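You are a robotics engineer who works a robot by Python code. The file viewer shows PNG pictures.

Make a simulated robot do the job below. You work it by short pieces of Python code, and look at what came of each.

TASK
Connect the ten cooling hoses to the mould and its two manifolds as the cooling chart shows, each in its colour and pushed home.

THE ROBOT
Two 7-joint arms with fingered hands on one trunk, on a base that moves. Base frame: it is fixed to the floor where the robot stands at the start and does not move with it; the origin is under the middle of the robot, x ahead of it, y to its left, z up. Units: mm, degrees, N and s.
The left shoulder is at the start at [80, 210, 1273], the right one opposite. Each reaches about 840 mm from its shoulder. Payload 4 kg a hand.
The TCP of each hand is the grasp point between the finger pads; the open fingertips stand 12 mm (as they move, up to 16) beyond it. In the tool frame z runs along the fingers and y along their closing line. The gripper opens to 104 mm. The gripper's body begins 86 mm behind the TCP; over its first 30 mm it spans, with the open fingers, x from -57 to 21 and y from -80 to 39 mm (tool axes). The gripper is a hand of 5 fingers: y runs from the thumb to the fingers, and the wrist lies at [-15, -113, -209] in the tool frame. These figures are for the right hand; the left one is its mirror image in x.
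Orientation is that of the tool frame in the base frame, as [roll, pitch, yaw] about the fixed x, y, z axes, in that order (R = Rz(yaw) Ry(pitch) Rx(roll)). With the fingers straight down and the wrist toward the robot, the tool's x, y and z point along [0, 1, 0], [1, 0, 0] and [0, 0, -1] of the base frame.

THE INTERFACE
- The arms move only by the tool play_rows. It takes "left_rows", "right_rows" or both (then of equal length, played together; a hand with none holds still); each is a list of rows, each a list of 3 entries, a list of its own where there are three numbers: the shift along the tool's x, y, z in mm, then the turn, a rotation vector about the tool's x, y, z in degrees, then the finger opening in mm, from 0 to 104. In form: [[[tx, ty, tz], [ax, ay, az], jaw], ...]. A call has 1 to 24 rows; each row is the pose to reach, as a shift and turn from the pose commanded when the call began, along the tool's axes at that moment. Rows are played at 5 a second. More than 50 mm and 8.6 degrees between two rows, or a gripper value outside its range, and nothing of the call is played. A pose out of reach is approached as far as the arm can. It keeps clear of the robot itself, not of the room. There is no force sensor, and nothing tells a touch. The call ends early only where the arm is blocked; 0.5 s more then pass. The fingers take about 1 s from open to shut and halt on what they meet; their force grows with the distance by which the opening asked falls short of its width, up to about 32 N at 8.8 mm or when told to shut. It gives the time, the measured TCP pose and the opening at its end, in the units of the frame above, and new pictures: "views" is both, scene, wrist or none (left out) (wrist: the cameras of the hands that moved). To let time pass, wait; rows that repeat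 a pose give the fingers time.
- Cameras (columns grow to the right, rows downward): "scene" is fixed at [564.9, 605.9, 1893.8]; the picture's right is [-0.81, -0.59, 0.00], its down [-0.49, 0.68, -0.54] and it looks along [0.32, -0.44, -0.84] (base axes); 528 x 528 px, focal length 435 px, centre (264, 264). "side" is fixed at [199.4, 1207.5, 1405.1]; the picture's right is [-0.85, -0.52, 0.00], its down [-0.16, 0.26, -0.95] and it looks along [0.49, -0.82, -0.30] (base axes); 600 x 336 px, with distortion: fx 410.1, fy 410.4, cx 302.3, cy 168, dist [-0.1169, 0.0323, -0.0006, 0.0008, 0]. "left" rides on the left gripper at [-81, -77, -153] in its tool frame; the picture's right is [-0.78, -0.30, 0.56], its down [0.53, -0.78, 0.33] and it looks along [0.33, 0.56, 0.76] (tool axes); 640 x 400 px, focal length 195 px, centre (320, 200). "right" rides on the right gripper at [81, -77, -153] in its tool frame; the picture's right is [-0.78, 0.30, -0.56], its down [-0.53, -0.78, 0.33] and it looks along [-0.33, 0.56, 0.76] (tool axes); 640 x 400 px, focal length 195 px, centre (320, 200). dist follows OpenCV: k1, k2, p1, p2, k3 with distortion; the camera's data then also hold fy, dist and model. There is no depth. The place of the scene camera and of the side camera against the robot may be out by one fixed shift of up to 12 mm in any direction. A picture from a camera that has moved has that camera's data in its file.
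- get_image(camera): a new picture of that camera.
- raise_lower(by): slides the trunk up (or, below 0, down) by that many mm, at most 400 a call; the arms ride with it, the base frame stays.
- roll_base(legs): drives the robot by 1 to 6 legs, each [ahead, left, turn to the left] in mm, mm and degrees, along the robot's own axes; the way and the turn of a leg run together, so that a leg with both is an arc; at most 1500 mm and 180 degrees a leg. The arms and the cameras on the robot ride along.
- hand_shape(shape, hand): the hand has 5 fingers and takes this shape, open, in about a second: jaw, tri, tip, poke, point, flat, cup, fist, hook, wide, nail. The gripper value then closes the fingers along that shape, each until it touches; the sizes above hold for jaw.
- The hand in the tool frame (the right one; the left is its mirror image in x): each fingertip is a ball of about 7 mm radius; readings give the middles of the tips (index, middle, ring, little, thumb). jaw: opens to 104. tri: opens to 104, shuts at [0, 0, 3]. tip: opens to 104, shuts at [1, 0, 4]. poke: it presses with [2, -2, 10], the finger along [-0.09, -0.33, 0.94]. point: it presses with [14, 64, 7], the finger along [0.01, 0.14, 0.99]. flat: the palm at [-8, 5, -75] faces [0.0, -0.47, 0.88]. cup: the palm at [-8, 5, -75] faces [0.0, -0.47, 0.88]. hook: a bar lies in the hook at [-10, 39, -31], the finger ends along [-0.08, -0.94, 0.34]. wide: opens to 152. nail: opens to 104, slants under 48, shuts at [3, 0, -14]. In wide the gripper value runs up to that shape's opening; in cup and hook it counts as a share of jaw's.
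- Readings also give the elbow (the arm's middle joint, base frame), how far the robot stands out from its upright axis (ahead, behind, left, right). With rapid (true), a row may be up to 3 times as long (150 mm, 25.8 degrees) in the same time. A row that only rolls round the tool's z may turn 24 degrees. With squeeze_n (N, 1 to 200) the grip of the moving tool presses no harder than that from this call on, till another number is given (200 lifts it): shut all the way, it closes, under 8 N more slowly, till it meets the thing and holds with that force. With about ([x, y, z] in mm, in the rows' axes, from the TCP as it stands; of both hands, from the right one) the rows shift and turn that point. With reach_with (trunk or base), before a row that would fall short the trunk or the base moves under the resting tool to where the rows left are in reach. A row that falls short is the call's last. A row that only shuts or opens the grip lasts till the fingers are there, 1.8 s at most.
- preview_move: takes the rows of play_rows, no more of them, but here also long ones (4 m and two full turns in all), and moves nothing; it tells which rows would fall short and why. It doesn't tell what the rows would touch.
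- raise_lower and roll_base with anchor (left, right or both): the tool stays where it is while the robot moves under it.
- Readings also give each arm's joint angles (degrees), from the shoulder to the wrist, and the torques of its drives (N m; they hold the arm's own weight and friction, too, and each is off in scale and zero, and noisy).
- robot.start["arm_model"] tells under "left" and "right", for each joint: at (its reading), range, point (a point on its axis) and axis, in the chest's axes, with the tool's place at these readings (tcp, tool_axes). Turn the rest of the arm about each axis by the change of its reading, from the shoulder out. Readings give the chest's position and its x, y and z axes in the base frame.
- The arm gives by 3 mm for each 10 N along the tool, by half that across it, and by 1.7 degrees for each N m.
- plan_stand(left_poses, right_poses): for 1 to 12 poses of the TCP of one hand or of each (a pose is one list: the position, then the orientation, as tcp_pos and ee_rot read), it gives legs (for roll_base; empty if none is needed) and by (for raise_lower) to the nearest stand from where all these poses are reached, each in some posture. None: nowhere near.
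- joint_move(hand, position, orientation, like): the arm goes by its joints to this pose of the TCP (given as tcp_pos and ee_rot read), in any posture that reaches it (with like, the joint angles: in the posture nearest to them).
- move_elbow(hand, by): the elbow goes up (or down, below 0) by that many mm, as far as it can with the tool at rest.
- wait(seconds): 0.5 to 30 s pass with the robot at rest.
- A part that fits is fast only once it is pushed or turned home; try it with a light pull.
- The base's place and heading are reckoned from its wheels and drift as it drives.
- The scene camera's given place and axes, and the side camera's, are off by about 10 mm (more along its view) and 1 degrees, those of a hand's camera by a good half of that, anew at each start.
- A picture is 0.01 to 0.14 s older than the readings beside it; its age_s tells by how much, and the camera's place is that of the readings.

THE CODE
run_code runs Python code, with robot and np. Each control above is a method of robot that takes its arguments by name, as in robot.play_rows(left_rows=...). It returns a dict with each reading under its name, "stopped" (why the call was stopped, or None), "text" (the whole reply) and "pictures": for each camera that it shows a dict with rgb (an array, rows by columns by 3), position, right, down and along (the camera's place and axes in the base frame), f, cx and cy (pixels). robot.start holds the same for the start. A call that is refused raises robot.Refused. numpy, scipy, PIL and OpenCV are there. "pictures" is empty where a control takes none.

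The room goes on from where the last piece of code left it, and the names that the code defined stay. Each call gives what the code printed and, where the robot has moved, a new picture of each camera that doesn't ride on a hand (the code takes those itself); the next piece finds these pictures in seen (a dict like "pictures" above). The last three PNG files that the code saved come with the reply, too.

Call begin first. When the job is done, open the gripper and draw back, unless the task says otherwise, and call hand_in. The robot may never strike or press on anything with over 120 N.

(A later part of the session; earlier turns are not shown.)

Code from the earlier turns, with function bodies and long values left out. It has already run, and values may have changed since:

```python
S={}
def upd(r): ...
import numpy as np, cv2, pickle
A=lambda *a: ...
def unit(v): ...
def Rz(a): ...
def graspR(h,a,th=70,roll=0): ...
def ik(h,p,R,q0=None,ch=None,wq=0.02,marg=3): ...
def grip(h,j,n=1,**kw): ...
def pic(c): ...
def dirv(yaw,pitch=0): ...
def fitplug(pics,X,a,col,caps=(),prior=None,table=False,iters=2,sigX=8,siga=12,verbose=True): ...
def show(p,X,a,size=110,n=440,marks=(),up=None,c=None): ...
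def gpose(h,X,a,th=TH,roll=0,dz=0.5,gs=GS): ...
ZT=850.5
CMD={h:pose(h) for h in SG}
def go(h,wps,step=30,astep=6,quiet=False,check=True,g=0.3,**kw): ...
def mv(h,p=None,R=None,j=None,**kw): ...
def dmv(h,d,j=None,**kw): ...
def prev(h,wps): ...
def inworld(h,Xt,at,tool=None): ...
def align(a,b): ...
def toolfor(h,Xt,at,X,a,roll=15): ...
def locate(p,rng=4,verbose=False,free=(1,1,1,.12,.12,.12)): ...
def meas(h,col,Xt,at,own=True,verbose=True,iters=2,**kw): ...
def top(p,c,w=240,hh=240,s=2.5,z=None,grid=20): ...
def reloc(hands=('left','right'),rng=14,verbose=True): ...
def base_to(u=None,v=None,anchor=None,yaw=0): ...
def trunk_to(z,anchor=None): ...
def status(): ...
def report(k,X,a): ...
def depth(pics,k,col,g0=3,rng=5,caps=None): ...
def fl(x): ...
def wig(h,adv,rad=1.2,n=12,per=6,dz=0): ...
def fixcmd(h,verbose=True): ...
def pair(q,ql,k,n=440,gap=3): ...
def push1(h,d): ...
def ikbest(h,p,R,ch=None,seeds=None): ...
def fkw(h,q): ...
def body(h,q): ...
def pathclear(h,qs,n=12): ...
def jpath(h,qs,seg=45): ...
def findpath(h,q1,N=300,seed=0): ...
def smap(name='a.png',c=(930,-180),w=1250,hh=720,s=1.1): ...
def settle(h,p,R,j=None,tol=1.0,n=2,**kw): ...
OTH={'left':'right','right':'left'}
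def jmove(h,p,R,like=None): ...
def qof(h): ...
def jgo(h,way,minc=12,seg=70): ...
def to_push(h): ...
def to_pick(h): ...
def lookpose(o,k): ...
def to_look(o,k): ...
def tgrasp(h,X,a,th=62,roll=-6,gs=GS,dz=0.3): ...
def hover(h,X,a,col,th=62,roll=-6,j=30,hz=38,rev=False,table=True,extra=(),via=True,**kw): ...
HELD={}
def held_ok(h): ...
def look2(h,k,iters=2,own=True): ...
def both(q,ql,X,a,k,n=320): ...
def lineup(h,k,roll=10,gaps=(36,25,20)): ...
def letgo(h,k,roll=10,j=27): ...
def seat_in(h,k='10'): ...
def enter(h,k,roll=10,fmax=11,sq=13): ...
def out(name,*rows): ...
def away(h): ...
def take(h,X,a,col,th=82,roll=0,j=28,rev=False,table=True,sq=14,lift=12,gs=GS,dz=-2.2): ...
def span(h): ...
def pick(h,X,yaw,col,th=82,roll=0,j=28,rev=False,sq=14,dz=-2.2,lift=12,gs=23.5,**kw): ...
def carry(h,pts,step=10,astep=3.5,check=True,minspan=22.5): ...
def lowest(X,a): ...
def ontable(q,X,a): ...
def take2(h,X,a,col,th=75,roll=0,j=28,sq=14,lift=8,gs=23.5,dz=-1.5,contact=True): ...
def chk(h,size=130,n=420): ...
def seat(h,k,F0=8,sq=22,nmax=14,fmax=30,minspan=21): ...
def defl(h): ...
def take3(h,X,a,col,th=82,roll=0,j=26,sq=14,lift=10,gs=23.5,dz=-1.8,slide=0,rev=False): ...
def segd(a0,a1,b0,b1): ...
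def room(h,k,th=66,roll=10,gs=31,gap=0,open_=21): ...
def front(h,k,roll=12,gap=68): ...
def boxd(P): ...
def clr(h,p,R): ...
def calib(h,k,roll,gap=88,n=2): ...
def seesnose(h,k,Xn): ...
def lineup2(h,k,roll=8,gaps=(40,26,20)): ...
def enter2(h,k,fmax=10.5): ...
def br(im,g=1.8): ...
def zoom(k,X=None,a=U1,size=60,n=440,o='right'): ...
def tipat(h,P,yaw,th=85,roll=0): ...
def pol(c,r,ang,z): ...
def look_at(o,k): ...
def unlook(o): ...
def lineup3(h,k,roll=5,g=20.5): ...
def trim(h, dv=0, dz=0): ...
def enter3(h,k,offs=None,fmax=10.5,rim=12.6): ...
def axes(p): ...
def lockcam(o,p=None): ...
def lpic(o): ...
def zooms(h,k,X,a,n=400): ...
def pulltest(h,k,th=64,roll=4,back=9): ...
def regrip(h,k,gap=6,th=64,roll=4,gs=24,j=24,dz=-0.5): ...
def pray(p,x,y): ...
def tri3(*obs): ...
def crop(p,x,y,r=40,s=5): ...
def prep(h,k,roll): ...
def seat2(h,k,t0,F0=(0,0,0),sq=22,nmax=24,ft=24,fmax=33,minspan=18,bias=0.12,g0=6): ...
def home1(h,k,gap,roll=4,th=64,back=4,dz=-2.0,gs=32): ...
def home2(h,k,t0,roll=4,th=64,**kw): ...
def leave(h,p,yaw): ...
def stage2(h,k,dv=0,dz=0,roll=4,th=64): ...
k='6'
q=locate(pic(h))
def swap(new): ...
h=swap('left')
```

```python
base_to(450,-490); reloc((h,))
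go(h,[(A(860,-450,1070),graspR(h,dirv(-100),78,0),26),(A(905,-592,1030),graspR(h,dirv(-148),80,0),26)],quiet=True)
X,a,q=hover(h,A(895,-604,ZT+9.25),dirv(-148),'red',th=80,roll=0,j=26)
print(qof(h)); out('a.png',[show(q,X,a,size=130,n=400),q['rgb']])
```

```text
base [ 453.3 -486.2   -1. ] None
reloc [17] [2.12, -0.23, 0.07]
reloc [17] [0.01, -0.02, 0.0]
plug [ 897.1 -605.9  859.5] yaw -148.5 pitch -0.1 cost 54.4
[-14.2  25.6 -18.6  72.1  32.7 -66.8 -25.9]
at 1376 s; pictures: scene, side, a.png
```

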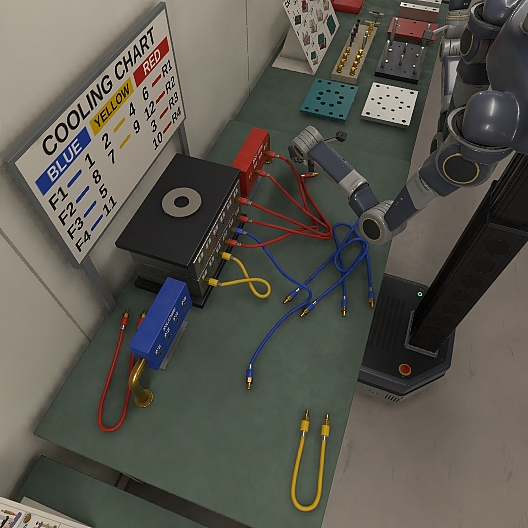

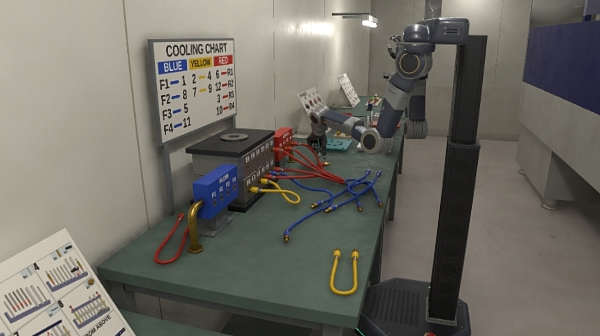

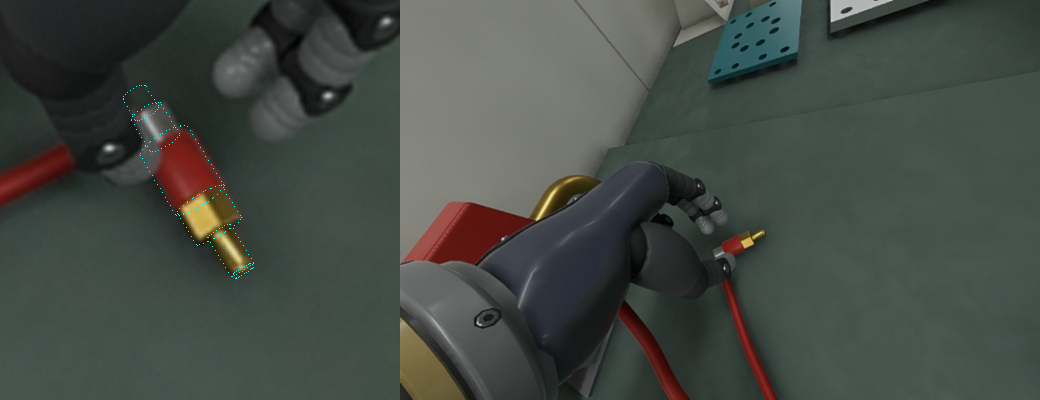

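```python
k='R1'
ims=take3(h,X,a,'red',th=78,j=26,dz=-2.2); out('a.png',ims)
def fe(P,yaw,pitch,roll=0):
    a=dirv(yaw,pitch); return (A(P)+a*47,a,roll)
if span(h)>26:
    carry(h,[fe((928,-585,880),-125,2),fe((918,-588,895),-95,6),fe((908,-580,930),-65,14),fe((900,-545,990),-42,20),fe((892,-490,1025),-22,16),fe((890,-435,1015),-6,8,3),fe((900,-412,990),0,2,5)],minspan=23.5,step=12,astep=4)
    base_to(475,-440,anchor=h); reloc((h,)); print(qof(h),span(h))
    smap('b.png',c=(850,-430),w=760,hh=520,s=1.0)
```

```text
grasp error along 1.1 side 1.7, plug above tips 0.7
   took: span 28.1 [[-7.9, 13.3, 4.6], [8.9, 14.0, 2.8], [-0.2, -14.5, 1.5]]
   spans [28.2, 27.6, 27.6, 27.6, 28.2, 28.2, 28.0] at [ 921.9 -410.4  994.1] q [ -47.   30.   17.   86.  -47. -115.  108.]
base [ 475.9 -443.7   -0.7] None
reloc [7] [-1.34, 3.61, 0.15]
reloc [7] [-0.01, -0.01, 0.0]
[ -59.5   33.4   26.1   82.4  -52.7 -115.6  112.2] 27.95
at 1396 s; pictures: scene, side, a.png, b.png
```

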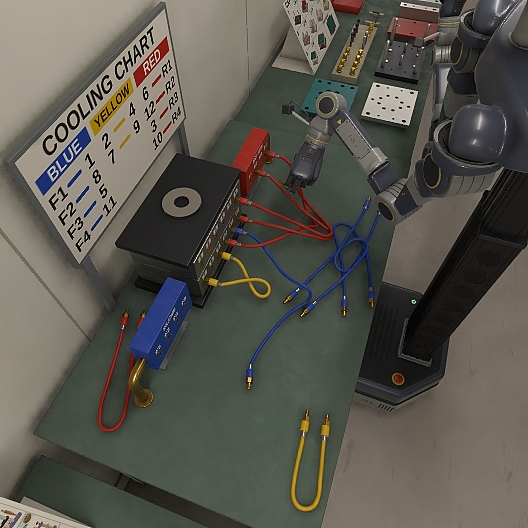

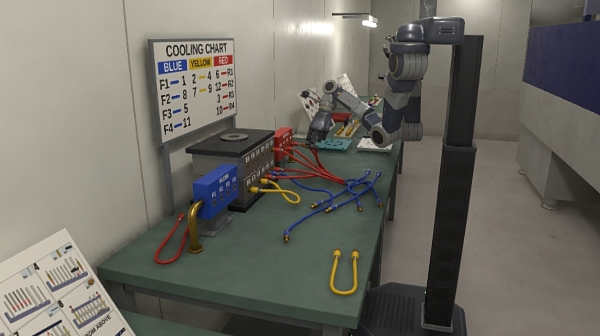

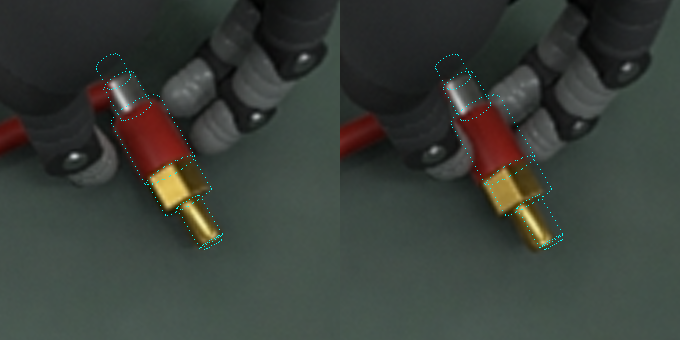

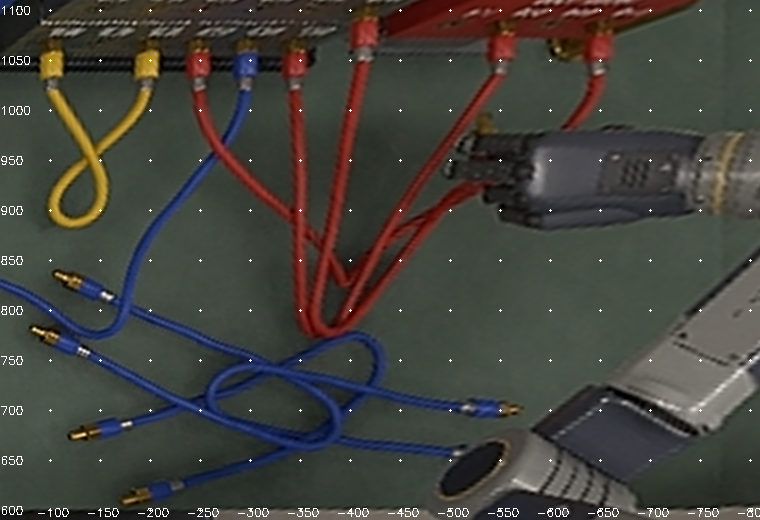

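```python
i0=prep(h,k,5)
ims=lineup3(h,k,5)
out('a.png',[i0,np.vstack(ims[:2]),ims[2]])
```

```text
spans [28.0] at [ 933.1 -408.4  972.8] q [ -60.   35.   31.   77.  -54. -111.  112.]
   spans [27.0] at [ 934.2 -407.6  968.4] q [ -60.   35.   31.   76.  -54. -111.  113.]
   R1 gap 89.0 tip dv -1.2 dz 1.7 yaw -2.1 pitch -3.5 | th 74 side -3 w 14.8 lab 5/4
   spans [27.0] at [ 940.5 -408.7  968.2] q [ -60.   34.   31.   76.  -54. -109.  117.]
   R1 gap 83.0 tip dv 0.6 dz 4.1 yaw 0.2 pitch -1.9 | th 73 side -2 w 14.8 lab 7/4
   lock right [-0.8  0.7  2.2] [-0.1 -0.  -0. ]
   clearance 11.0 room {'R2': 5.3}
   R1 gap 47.8 tip dv -0.8 dz -0.1 yaw 0.0 pitch 2.2 | th 75 side -2 w 13.8 lab 3/4
   tip [-7.1  0.6  0. ] span 27.6
at 1404 s; pictures: scene, side, a.png
```

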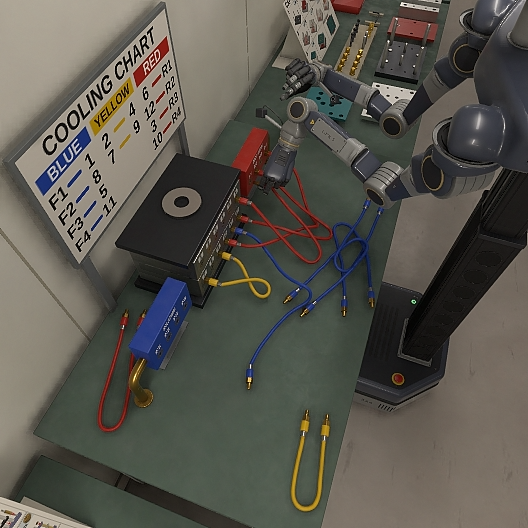

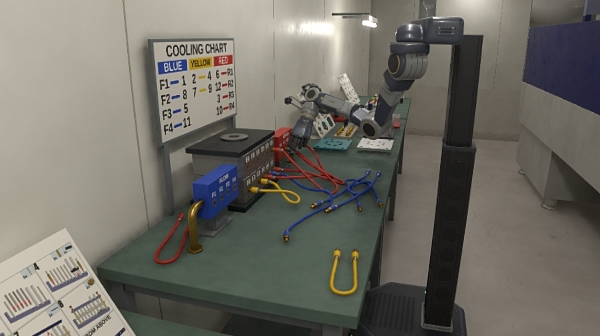

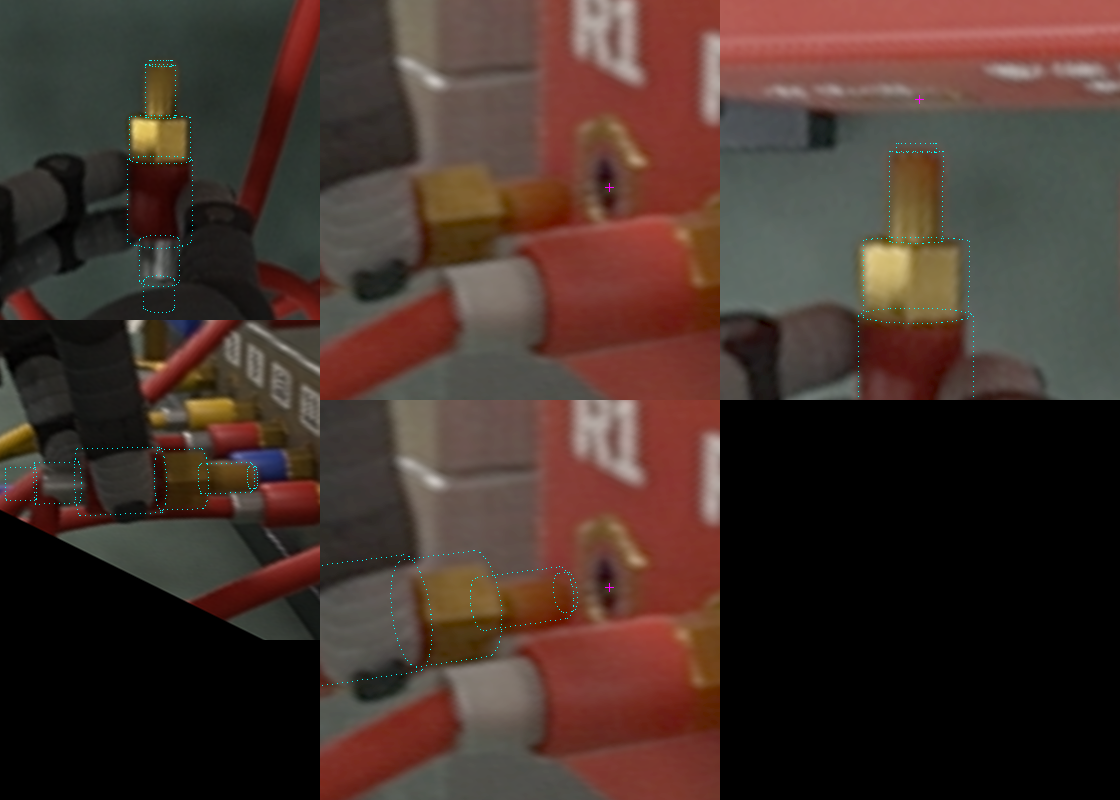

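```python
t0=stage2(h,k,0,-2.3)
```

```text
try [0. 0.] 16.3(0.5,0.4)F0 14.5(-1.4,1.8)F-0 13.5(1.7,-2.0)F0 11.8(2.2,-0.9)F1 10.5(1.5,-1.4)F2
   enter 8:F[3, 0, 0] s27 8:F[6, -1, 0] s28 5:F[4, -1, 1] s27 5:F[6, -1, 0] s27 4:F[9, -1, -1] s27 2:F[11, 0, -1] s27
   regrip off [2.4 1.3 0. ] err [0.4 0.5 0.6]
   span 25.9 [[-9.5, 14.1, 3.4], [7.9, 10.9, 4.4], [0.0, -13.4, 1.6]] [-0.7  0.9  0.3] [[0.5, 8.2], [4.8, 6.5]]
   seat 10.0:F[8, -1, -2] s24 t-1 | 9.0:F[13, -2, -1] s24 t0 | 8.2:F[16, -2, -2] s24 t1 | 8.0:F[17, -3, -2] s23 t2 | 7.8:F[20, -3, -2] s23 t2 | 8.5:F[21, -3, -2] s23 t3 | 7.8:F[23, -2, -2] s23 t3 | 8.0:F[24, -3, -2] s23 t3 | 7.8:F[26, -3, -2] s23 t3 | 9.2:F[26, -4, -5] s23 t4 | 7.2:F[24, -2, -1] s23 t4 | 7.2:F[27, -4, -1] s23 t4 | 2.5:F[19, -5, -4] s23 t4 | 2.2:F[22, -5, -5] s23 t4 cum [-1.3  1.5]
   regrip off [1.2 1.2 0. ] err [ 0.8 -0.8  0.5]
   pull F[-6, 0, 1] F[-9, -1, 2] F[-9, -1, 1] F[-8, -2, 0] F[-12, 0, -1] span 25.0
   gap [[1.0, 1.5], [-0.2, 1.5]] labels 3 2
{'7': 'yellow', '9': 'yellow', '11': 'blue', '10': 'red', 'R4': 'red', '12': 'red', 'R2': 'red', '6': 'red', 'R1': 'red'}
at 1438 s; pictures: scene, side, a.png
```

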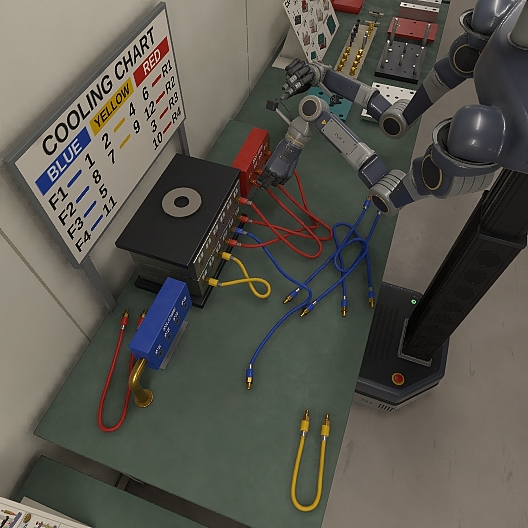

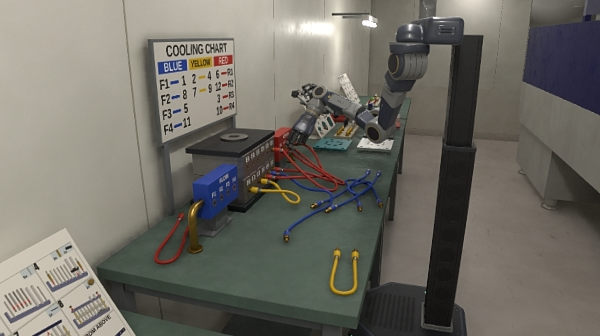

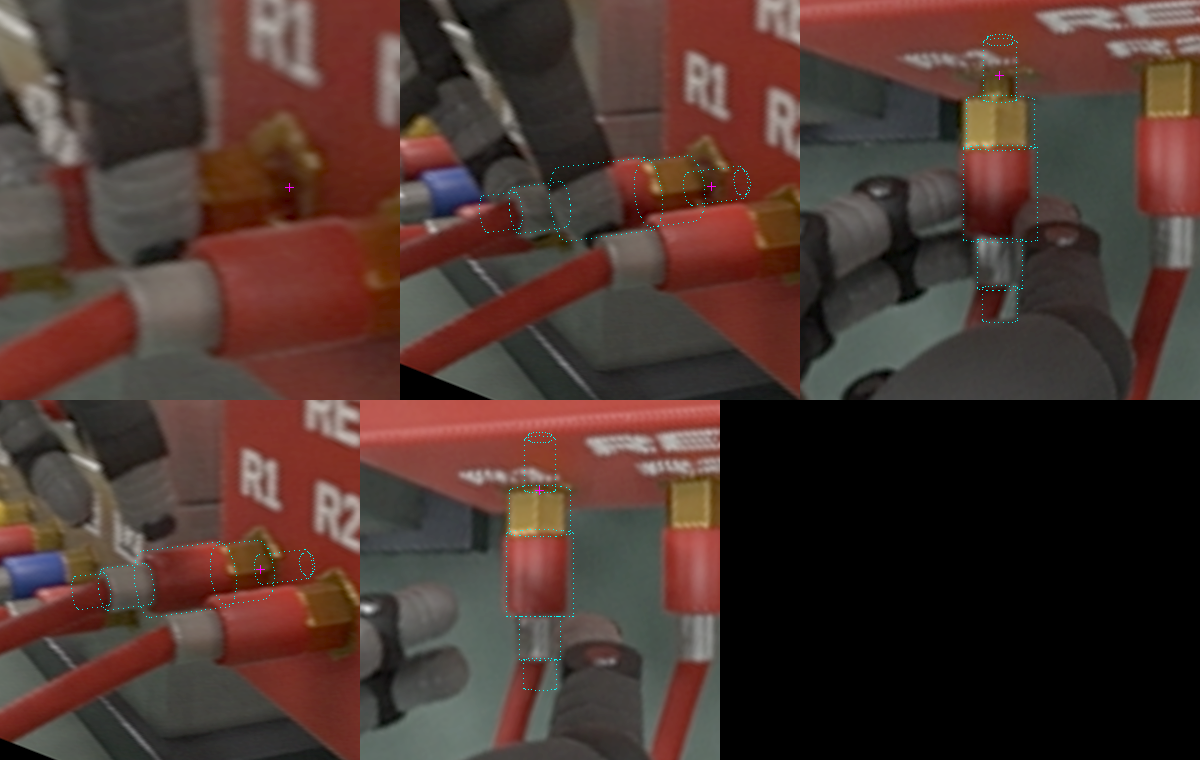

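```python
leave(h,(880,-400,1090),-30)
smap('a.png')
base_to(430,-100); base_to(430,90); reloc((h,)); status()
mv(h,A(800,200,1000),graspR(h,dirv(-30),76,0),26,quiet=True)
q=locate(pic(h)); out('b.png',top(q,(830,80),400,300,2.2))
```

```text
base [ 428.9 -105.2   -0.4] None
base [435.2  84.5  -0.6] None
reloc [5] [-2.29, -2.45, 0.21]
reloc [5] [0.02, -0.03, 0.0]
right [ 644.9 -427.6 1391.4] q [ 71.  -5.   3. 122.  -9.  40.  34.] elbow [ 490.5  -88.  1036.1]
left [ 835.6  126.8 1090.7] q [ -78.   34.   38.  109.  -67. -110.   69.] elbow [ 531.2  135.  1075.4]
at 1448 s; pictures: scene, side, a.png, b.png
```

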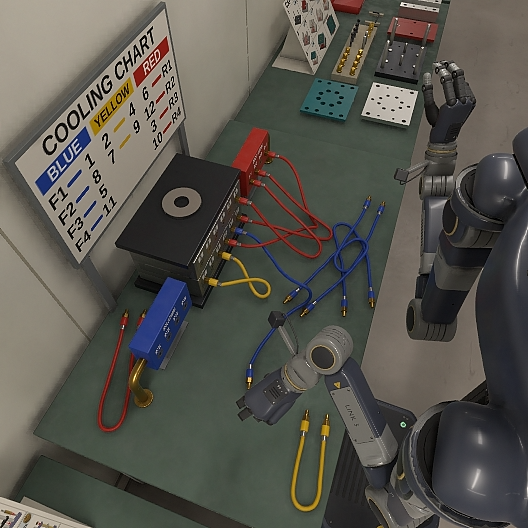

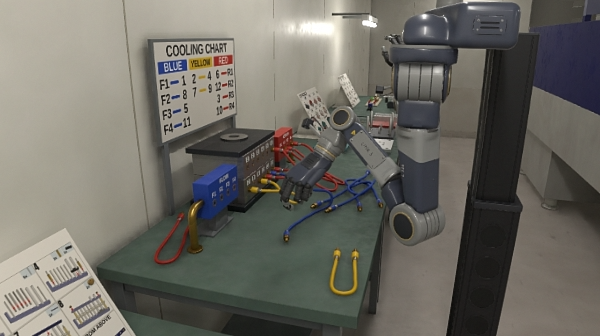

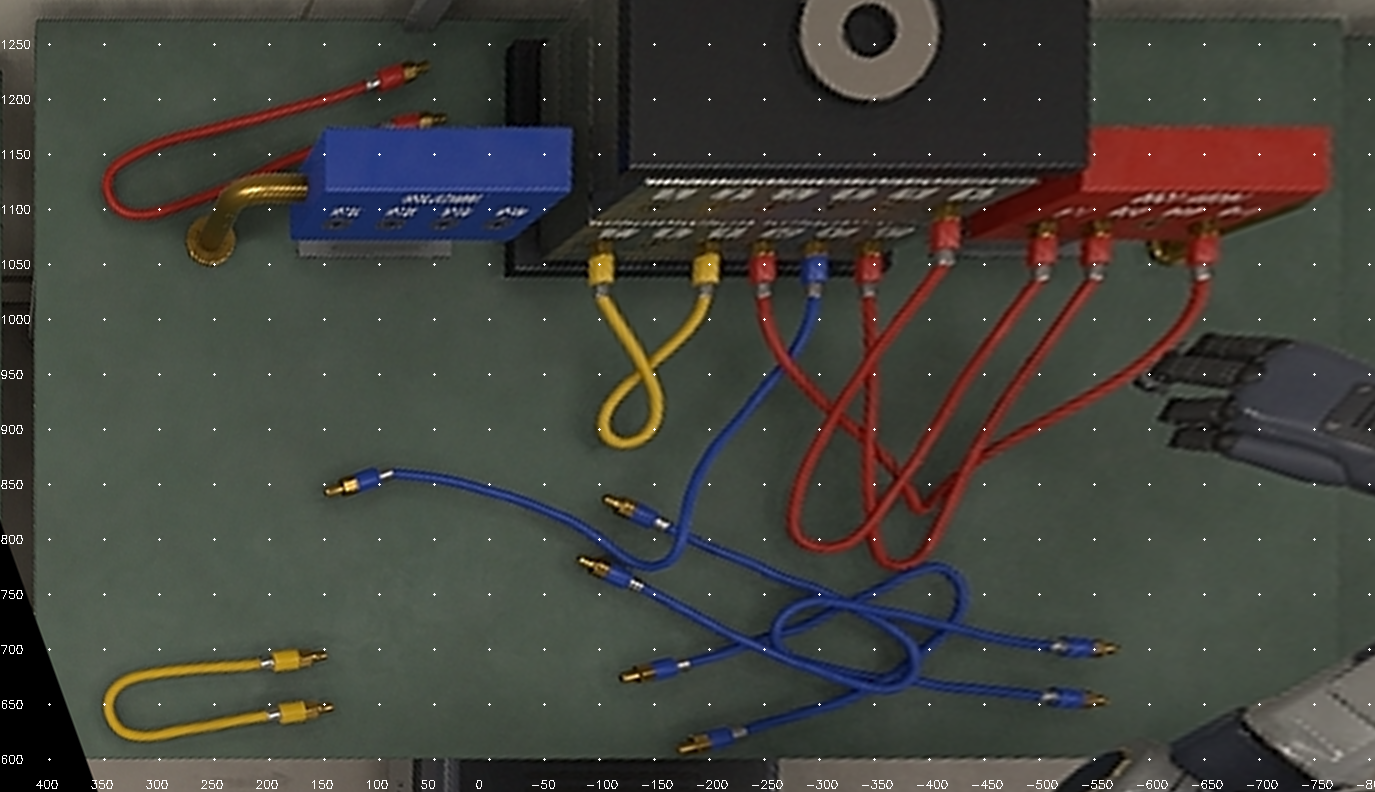

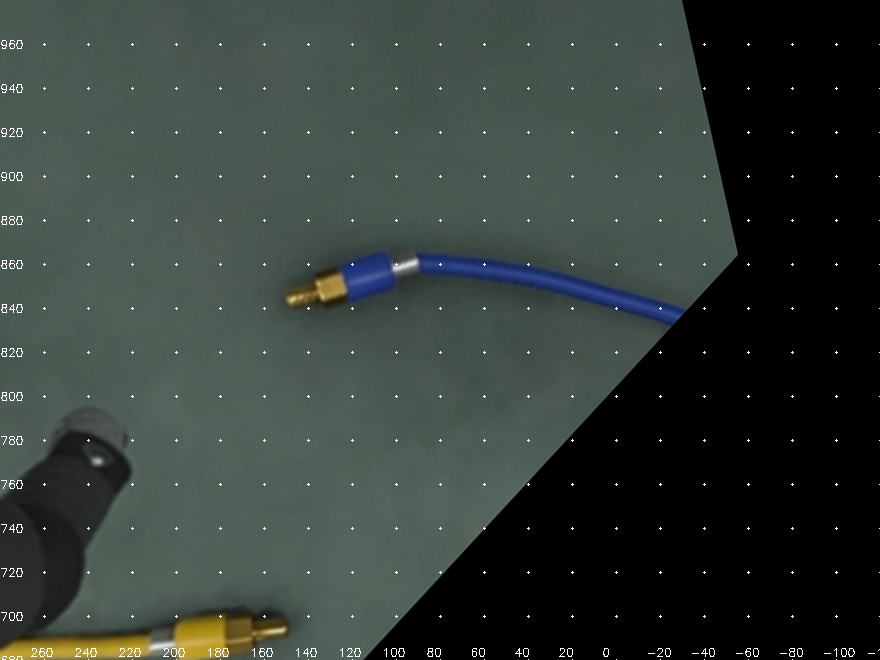

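```python
X,a,q=hover(h,A(847,135,ZT+9.25),dirv(108),'blue',th=88,roll=0,j=26,rev=True)
ims=take3(h,X,a,'blue',th=88,j=26,dz=-2.0,rev=True,lift=3,sq=10)
Xt,at,_=HELD[h]; p0,R0=CMD[h]; Xw,aw=inworld(h,Xt,at); P0=Xw-aw*47
def turned(dyaw,P):
    Rr=Rz(dyaw); return (A(P)+Rr@(p0-P0),Rr@R0,None)
print(Rz(90)@A(1,0,0))
go(h,[turned(-30,P0+A(2,-8,0)),turned(-65,P0+A(4,-18,0)),turned(-100,P0+A(6,-28,0))],step=8,astep=5,g=0,quiet=True)
print(span(h),qof(h)); dmv(h,[0,0,-4],g=0,quiet=True,check=False); grip(h,18); grip(h,28); dmv(h,[0,0,50],step=12,g=0,quiet=True)
q=locate(pic(h)); out('a.png',ims,top(q,(860,60),300,220,2.2))
```

```text
plug [845.8 135.5 859.6] yaw 107.8 pitch 0.2 cost 42.6
   grasp error along -4.6 side 1.9, plug above tips 1.5
   grasp error along 0.5 side -0.6, plug above tips 1.7
   took: span 28.1 [[-8.7, 13.5, 4.6], [7.8, 12.0, 4.1], [0.0, -15.4, 3.0]]
[0. 1. 0.]
27.85 [-44.2  29.4  45.8  67.1  15.9 -83.7 -80.7]
at 1464 s; pictures: scene, side, a.png
```

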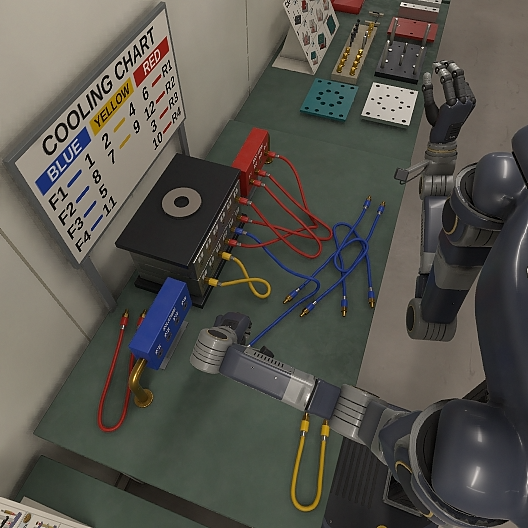

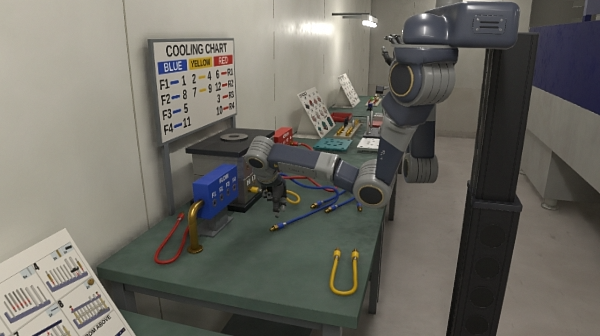

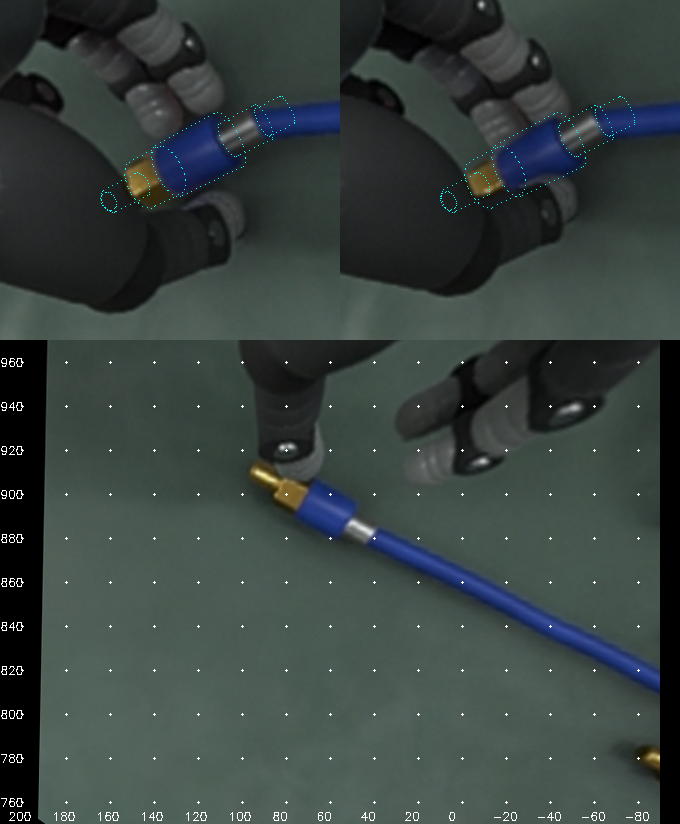

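```python
X,a=fitplug([q],A(902,82,ZT+9.25),dirv(58),'blue',table=True); a=unit(a*A(1,1,0)); X0,a0=X,a
print([ (j['range']) for j in robot.start['arm_model']['left']['joints']] if 'joints' in robot.start['arm_model']['left'] else robot.start['arm_model']['left'])
go(h,[(A(860,80,1000),graspR(h,dirv(-120),85,0),26),(A(860,80,1020),graspR(h,dirv(-60),78,0),26)],quiet=True)
base_to(440,-130); reloc((h,)); print(qof(h))
p,R=gpose(h,X0,a0,th=78,roll=0); print(clr(h,p,R))
print(prev(h,[(A(880,40,1000),graspR(h,dirv(0),78,0),26),(p+A(0,0,60),R,26),(p,R,26)])[:600])
print(ik(h,p,R,q0=A(-50,35,25,75,-45,-105,150)))
```

```text
plug [904.4  81.9 858.2] yaw 59.2 pitch -2.9 cost 125.8
{'at': [19.14, 19.2, -6.11, 133.1, 10.66, -115.32, -4.94], 'range': [[-107.0, 107.0], [-66.0, 124.0], [-147.0, 147.0], [2.0, 147.0], [-164.0, 164.0], [-115.0, 115.0], [-172.0, 172.0]], 'point': [[76.9, 209.3, 70.4], [77.0, 209.3, 0.4], [105.2, 219.1, -84.5], [152.5, 237.7, -289.3], [179.4, 240.7, -195.0], [273.0, 256.5, -14.4], [315.3, 256.5, -70.2]], 'axis': [[-0.0023, -0.0005, 1.0], [0.328, -0.9447, 0.0003], [-0.3129, -0.1084, 0.9436], [0.2313, -0.9723, -0.035], [-0.4588, -0.0773, -0.8852], [0.0686, -0.9963, 0.0515], [-0.6045, -0.0005, 0.7966]], 'slides': [False, False, False, False, False, False, False], 'tcp': [387.1, 241.6, -223.3], 'tool_axes': [[0.0, 1.0, 0.0006], [1.0, 0.0, 0.0034], [0.0034, 0.0006, -1.0]]}
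base [ 431.2 -137.8   -0.8] None
reloc [15] [0.2, 4.98, 0.16]
reloc [15] [0.01, 0.02, 0.0]
[-86.2  25.   52.4 106.  -46.5 -88.4  53.2]
[165.0, 173.0, 135.0, 122.0, 112.0, 111.0, 174.0, 188.0, 164.0, 196.0, 184.0, 134.0, 104.0, 78.0, 34.0, 41.0, 56.0]
every row is in reach
left fingertips at the last pose, as now bent (base frame): [[853.0, 285.0, 860.0], [846.0, 270.0, 856.0], [864.0, 234.0, 912.0], [861.0, 222.0, 915.0], [889.0, 265.0, 859.0]]
(array([ -29.9,   38.9,   34.1,   47.4,  -46.3, -111. ,  156.1]), np.float64(0.00890814746705191))
at 1470 s; pictures: scene, side
```

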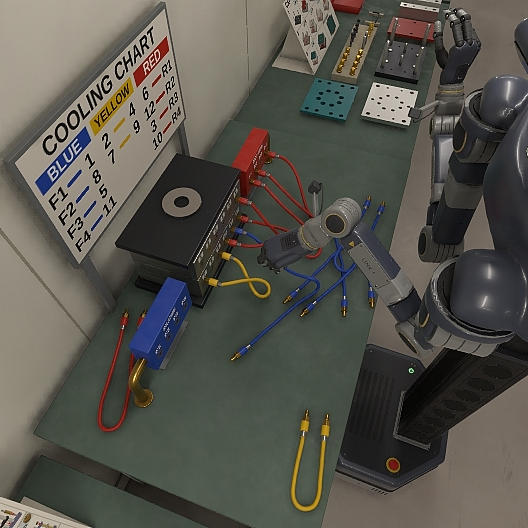

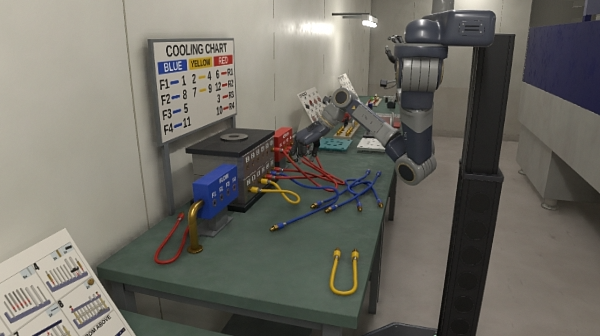

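```python
k='F4'
go(h,[(A(870,40,1000),graspR(h,dirv(0),78,0),26),(p+A(0,0,70),R,26)],quiet=True)
X,a,q=hover(h,X0,a0,'blue',th=78,roll=0,j=26,via=False)
ims=[show(q,X,a,n=340)]+take3(h,X,a,'blue',th=78,j=26,dz=-2.2); out('a.png',ims); print(qof(h))
if span(h)>26:
    carry(h,[(A(915,75,895),dirv(48,8),0),(A(930,58,935),dirv(28,12),2),(A(945,42,968),dirv(8,5),4)],minspan=23.5,step=10)
    base_to(478,10,anchor=h); reloc((h,)); print(qof(h),span(h))
    i0=prep(h,k,5); ims=lineup3(h,k,5)
    out('b.png',[i0,np.vstack(ims[:2]),ims[2]])
```

```text
plug [901.8  82.9 859. ] yaw 61.9 pitch -1.3 cost 73.3
   grasp error along 0.0 side -0.1, plug above tips -0.3
   grasp error along -0.5 side -1.5, plug above tips 0.2
   took: span 27.6 [[-9.4, 13.4, 4.1], [9.1, 13.7, 3.1], [-0.1, -14.1, 3.2]]
[ -41.9   50.    72.8   49.5  -77.9 -101.5  150.5]
   spans [27.6, 27.6, 28.0] at [921.9  41.  969.2] q [-65.  40.  66.  86. -71. -91. 100.]
base [481.2  17.   -0.3] None
reloc [4] [1.0, 0.01, -0.09]
reloc [4] [-0.01, -0.02, -0.01]
[ -79.    45.9   63.2   75.3  -76.8 -100.6  120.1] 28.75
   spans [28.8] at [933.5  40.4 974.5] q [ -76.   47.   62.   76.  -75. -100.  109.]
   spans [28.5] at [936.   40.1 968.9] q [-76.  47.  62.  75. -75. -99. 109.]
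   F4 gap 89.1 tip dv 2.2 dz 6.6 yaw 2.3 pitch 1.3 | th 80 side -1 w 12.4 lab 5/4
   spans [28.5] at [941.1  38.4 966.9] q [-74.  47.  62.  74. -75. -98. 107.]
   F4 gap 83.5 tip dv 0.1 dz 4.1 yaw 0.3 pitch 0.3 | th 80 side -1 w 12.4 lab 5/4
   lock right [ 0.5 -0.7  2. ] [-0. -0.  0.]
   clearance 9.0 room {}
   F4 gap 47.3 tip dv 2.0 dz -0.6 yaw 3.3 pitch 0.4 | th 81 side 2 w 12.4 lab 0/4
   tip [-6.2 -0.1  0.8] span 28.5
at 1499 s; pictures: scene, side, a.png, b.png
```

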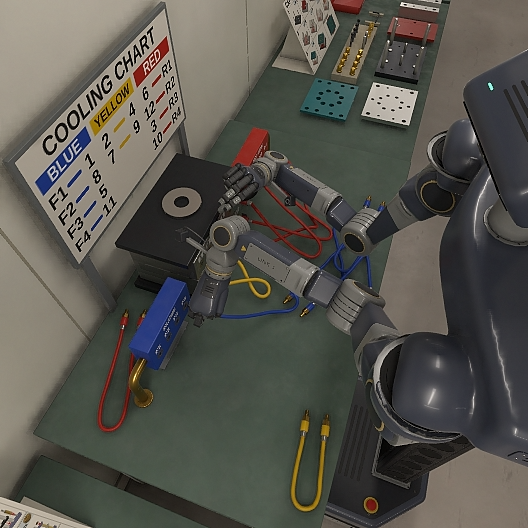

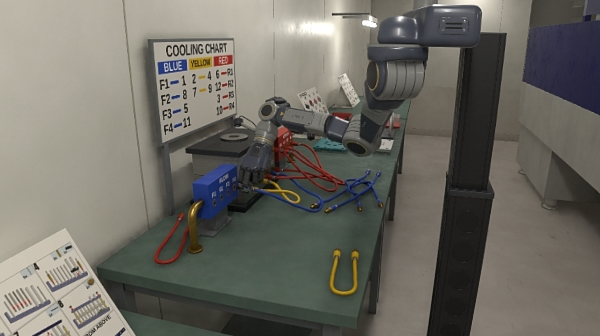

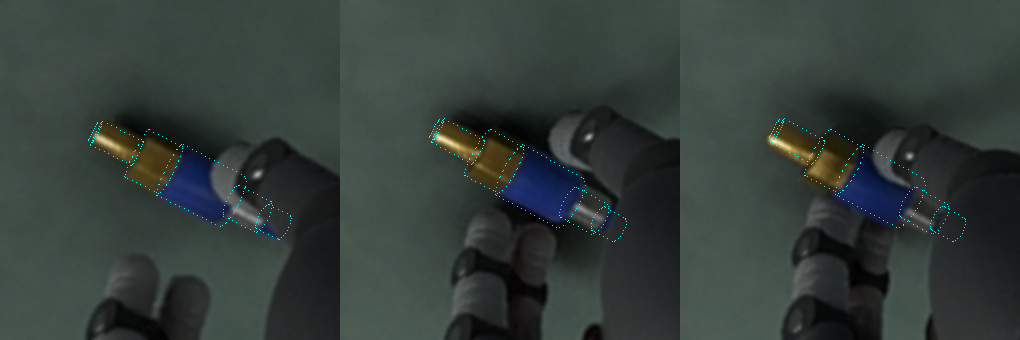

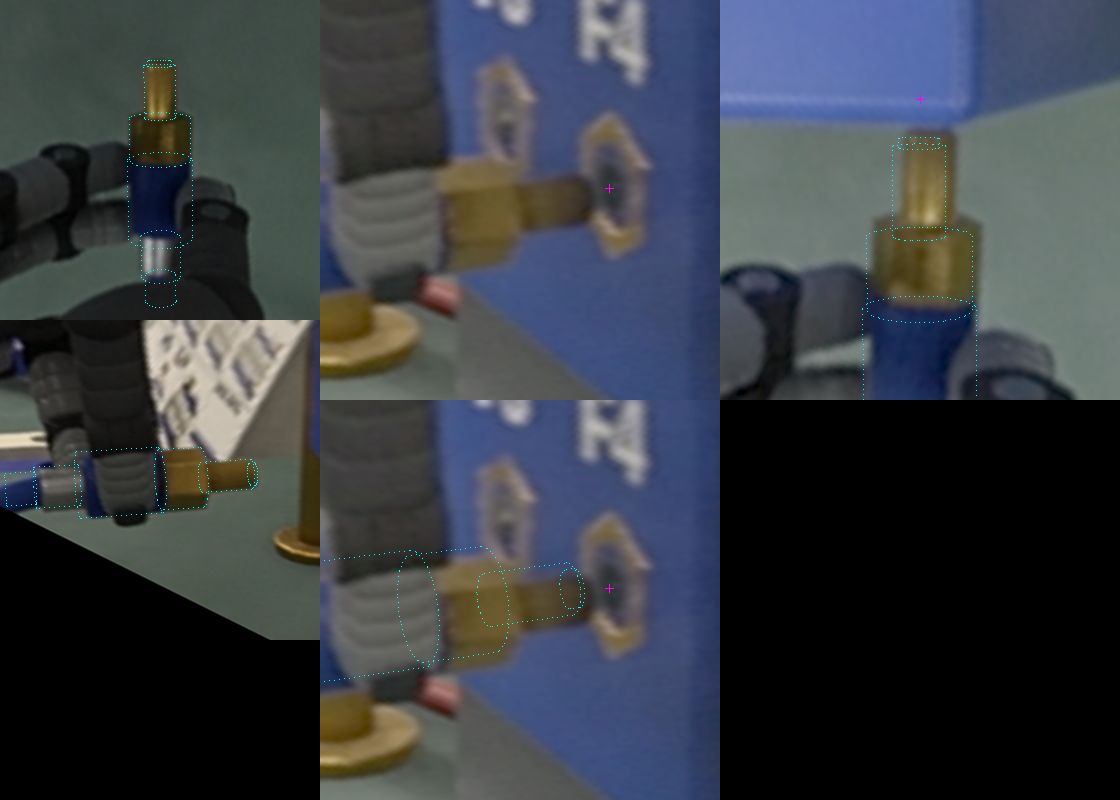

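```python
t0=stage2(h,k,-1.2,-1.6)
```

```text
try [0. 0.] 15.8(0.0,0.1)F0 13.9(0.8,-0.2)F-1 13.5(0.2,-1.8)F1 13.4(0.9,-0.3)F3 10.8(-0.1,-1.6)F4
   enter 10:F[6, -1, 1] s28 8:F[8, -1, 1] s27 5:F[5, -1, 1] s27 5:F[10, -2, 1] s27 3:F[10, -1, 0] s28
   regrip off [1.  0.3 0. ] err [ 0.1  0.5 -1.1]
   span 27.45 [[-8.9, 11.7, 4.1], [8.2, 9.8, 4.0], [0.1, -16.7, 2.7]] [-1.5 -0.8 -0.5] [[10.5, 6.5], [3.5, 5.2]]
   seat 6.0:F[3, -1, -2] s25 t0 | 5.8:F[7, -1, -3] s25 t0 | 5.5:F[8, -2, -1] s24 t2 | 5.8:F[13, -2, -1] s24 t2 | 5.2:F[16, -2, -4] s24 t3 | 5.2:F[18, -3, -3] s24 t3 | 7.0:F[19, -5, -1] s24 t3 | 6.8:F[21, -4, -2] s24 t4 | 5.2:F[22, -4, -4] s24 t4 | 5.0:F[24, -4, -4] s23 t5 | 2.5:F[18, -4, -3] s23 t5 | 2.5:F[22, -4, -5] s23 t5 | 1.8:F[25, -3, -5] s23 t5 | 1.8:F[22, -3, -4] s23 t5 | 2.0:F[25, -3, -8] s23 t5 | 1.8:F[24, -4, -3] s23 t5 | 2.0:F[27, -4, -3] s23 t5 | 2.2:F[28, -7, -6] s23 t5 | 1.0:F[25, -3, -5] s23 t5 | 1.5:F[28, -2, -5] s23 t5 cum [-0.4  1.5]
   regrip off [0.9 0.3 0. ] err [0.1 2.  0.7]
   pull F[-4, -1, 1] F[-7, -1, -1] F[-11, 0, 0] span 26.5
   gap [[0.2, 1.0], [0.2, 1.8]] labels 3 0
{'7': 'yellow', '9': 'yellow', '11': 'blue', '10': 'red', 'R4': 'red', '12': 'red', 'R2': 'red', '6': 'red', 'R1': 'red', 'F4': 'blue'}
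at 1531 s; pictures: scene, side, a.png
```

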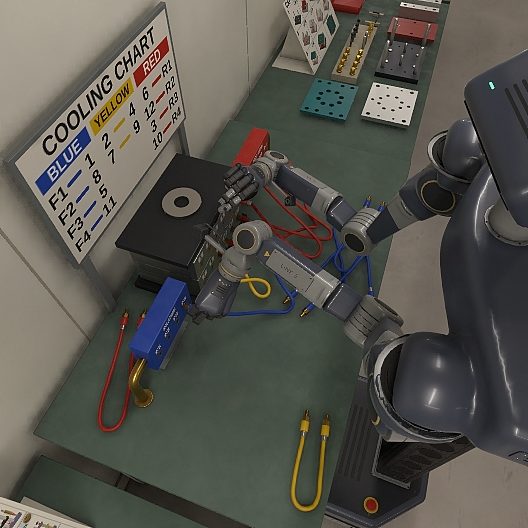

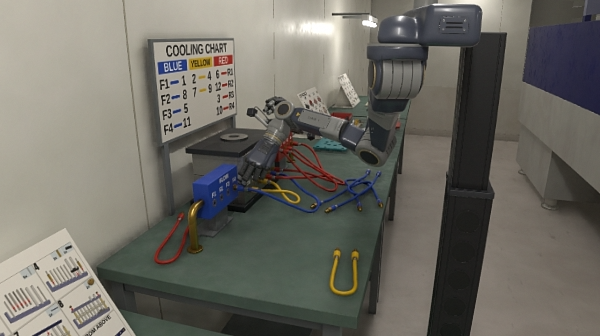

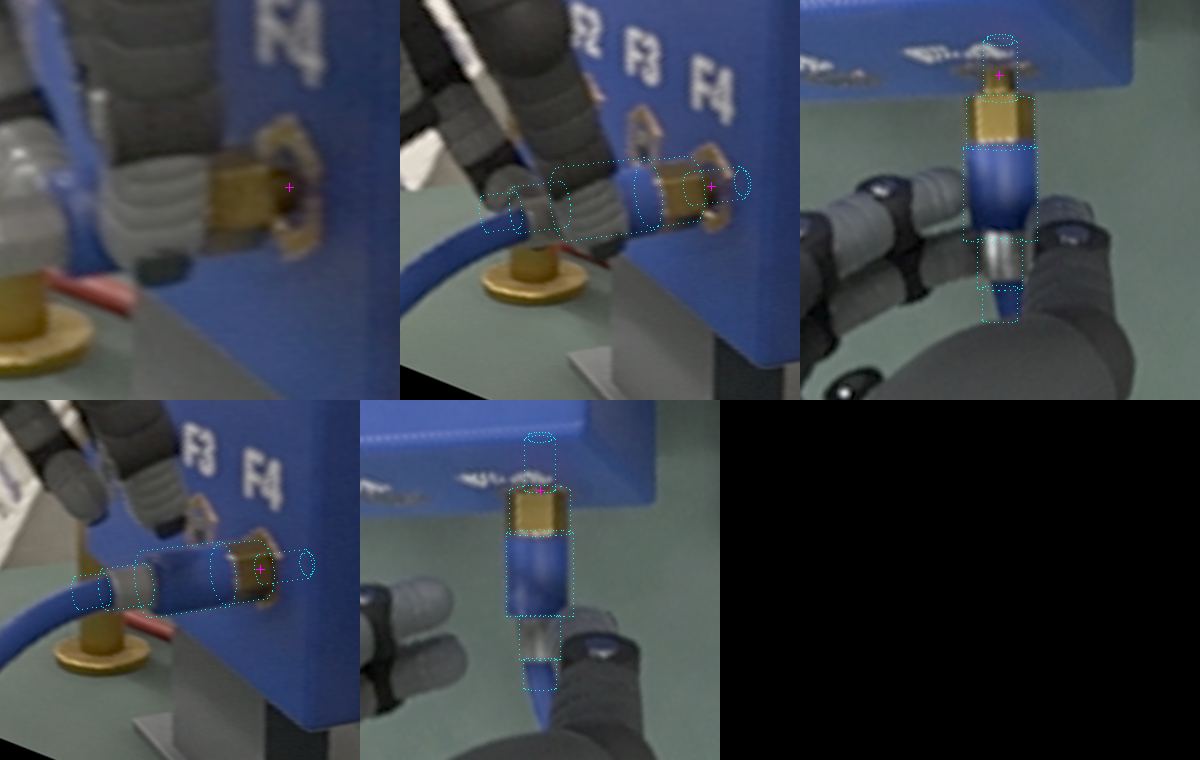

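```python
leave(h,(880,60,1090),-80)
print(qof(h)); upd(robot.move_elbow(hand=h,by=-100)); print(qof(h))
base_to(330,-100); base_to(330,-440); reloc((h,)); 
mv(h,A(730,-290,980),graspR(h,dirv(-90),76,0),26,quiet=True); status()
q=locate(pic(h)); out('b.png',top(q,(720,-370),520,280,2.4)); smap('a.png',c=(850,-200),w=1000,hh=520,s=1.1)
```

```text
[-82.1  27.2  58.3 127.4 -30.1 -97.6  17.6]
[ -65.3   20.    37.7  127.2  -24.  -102.5   26.7]
base [329.4 -99.3  -1.5] None
base [ 332.3 -431.3    0.1] None
reloc [13] [-1.31, 1.72, 0.27]
reloc [13] [0.0, 0.02, 0.0]
right [ 560.6 -942.2 1389.2] q [ 71.  -5.   3. 122.  -9.  40.  34.] elbow [ 402.  -598.1 1034.3]
left [ 730.  -291.2  981.2] q [-56. -13.  48. 123.  14. -75.  18.] elbow [ 360.2 -166.1 1040.8]
at 1545 s; pictures: scene, side, b.png, a.png
```

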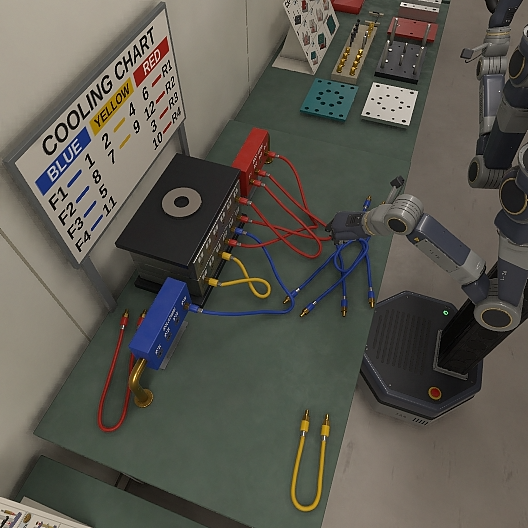

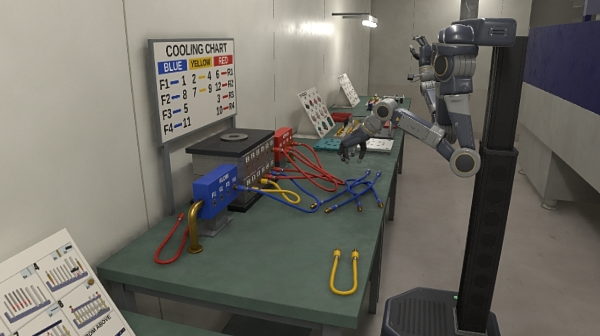

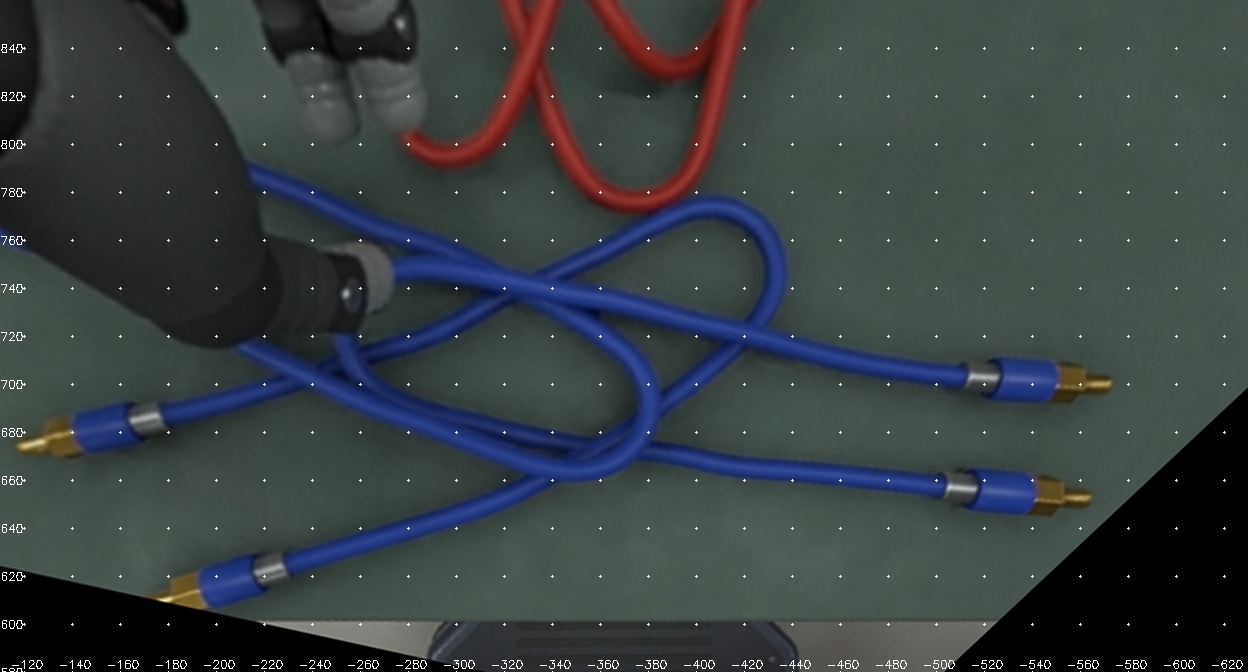

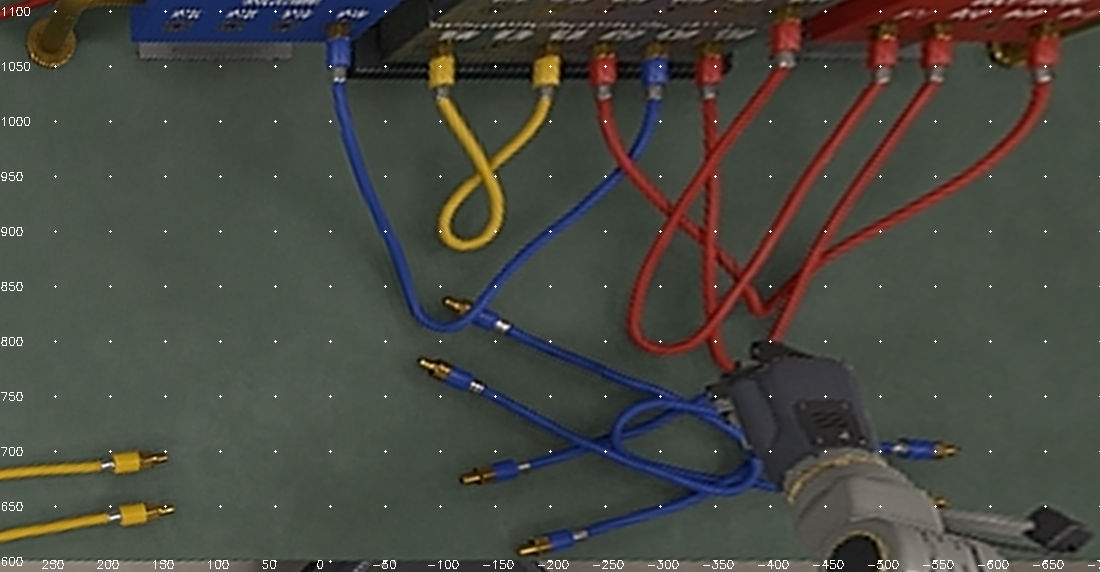

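```python
X,a,q=hover(h,A(701,-560,ZT+9.25),dirv(-92),'blue',th=77,roll=0,j=26)
ims=[show(q,X,a,n=340)]+take3(h,X,a,'blue',th=77,j=26,dz=-2.2); out('a.png',ims); print(qof(h))
if span(h)>26:
    carry(h,[(A(705,-555,900),dirv(-92,10),0),(A(720,-525,995),dirv(-90,35),0),(A(745,-460,1110),dirv(-82,55),0),(A(775,-380,1210),dirv(-65,66),0)],minspan=23.5,step=14,astep=4)
    smap('b.png',c=(800,-300),w=800,hh=440,s=1.2)
```

```text
plug [ 700.9 -553.9  858.3] yaw -91.4 pitch -3.1 cost 47.0
   grasp error along 0.6 side -1.4, plug above tips -0.9
   grasp error along 0.5 side -2.7, plug above tips -0.9
   grasp error along -1.1 side 2.2, plug above tips -0.6
   took: span 28.1 [[-8.1, 14.5, 4.4], [7.9, 14.8, 3.6], [0.2, -13.4, 3.1]]
[-76.5   4.2  23.1  90.1 -25.4 -62.5  61. ]
   spans [29.4, 29.4, 27.9, 27.9] at [ 769.5 -366.1 1189.7] q [-53. -18.  43. 134.  29. -40.  72.]
at 1564 s; pictures: scene, side, a.png, b.png
```

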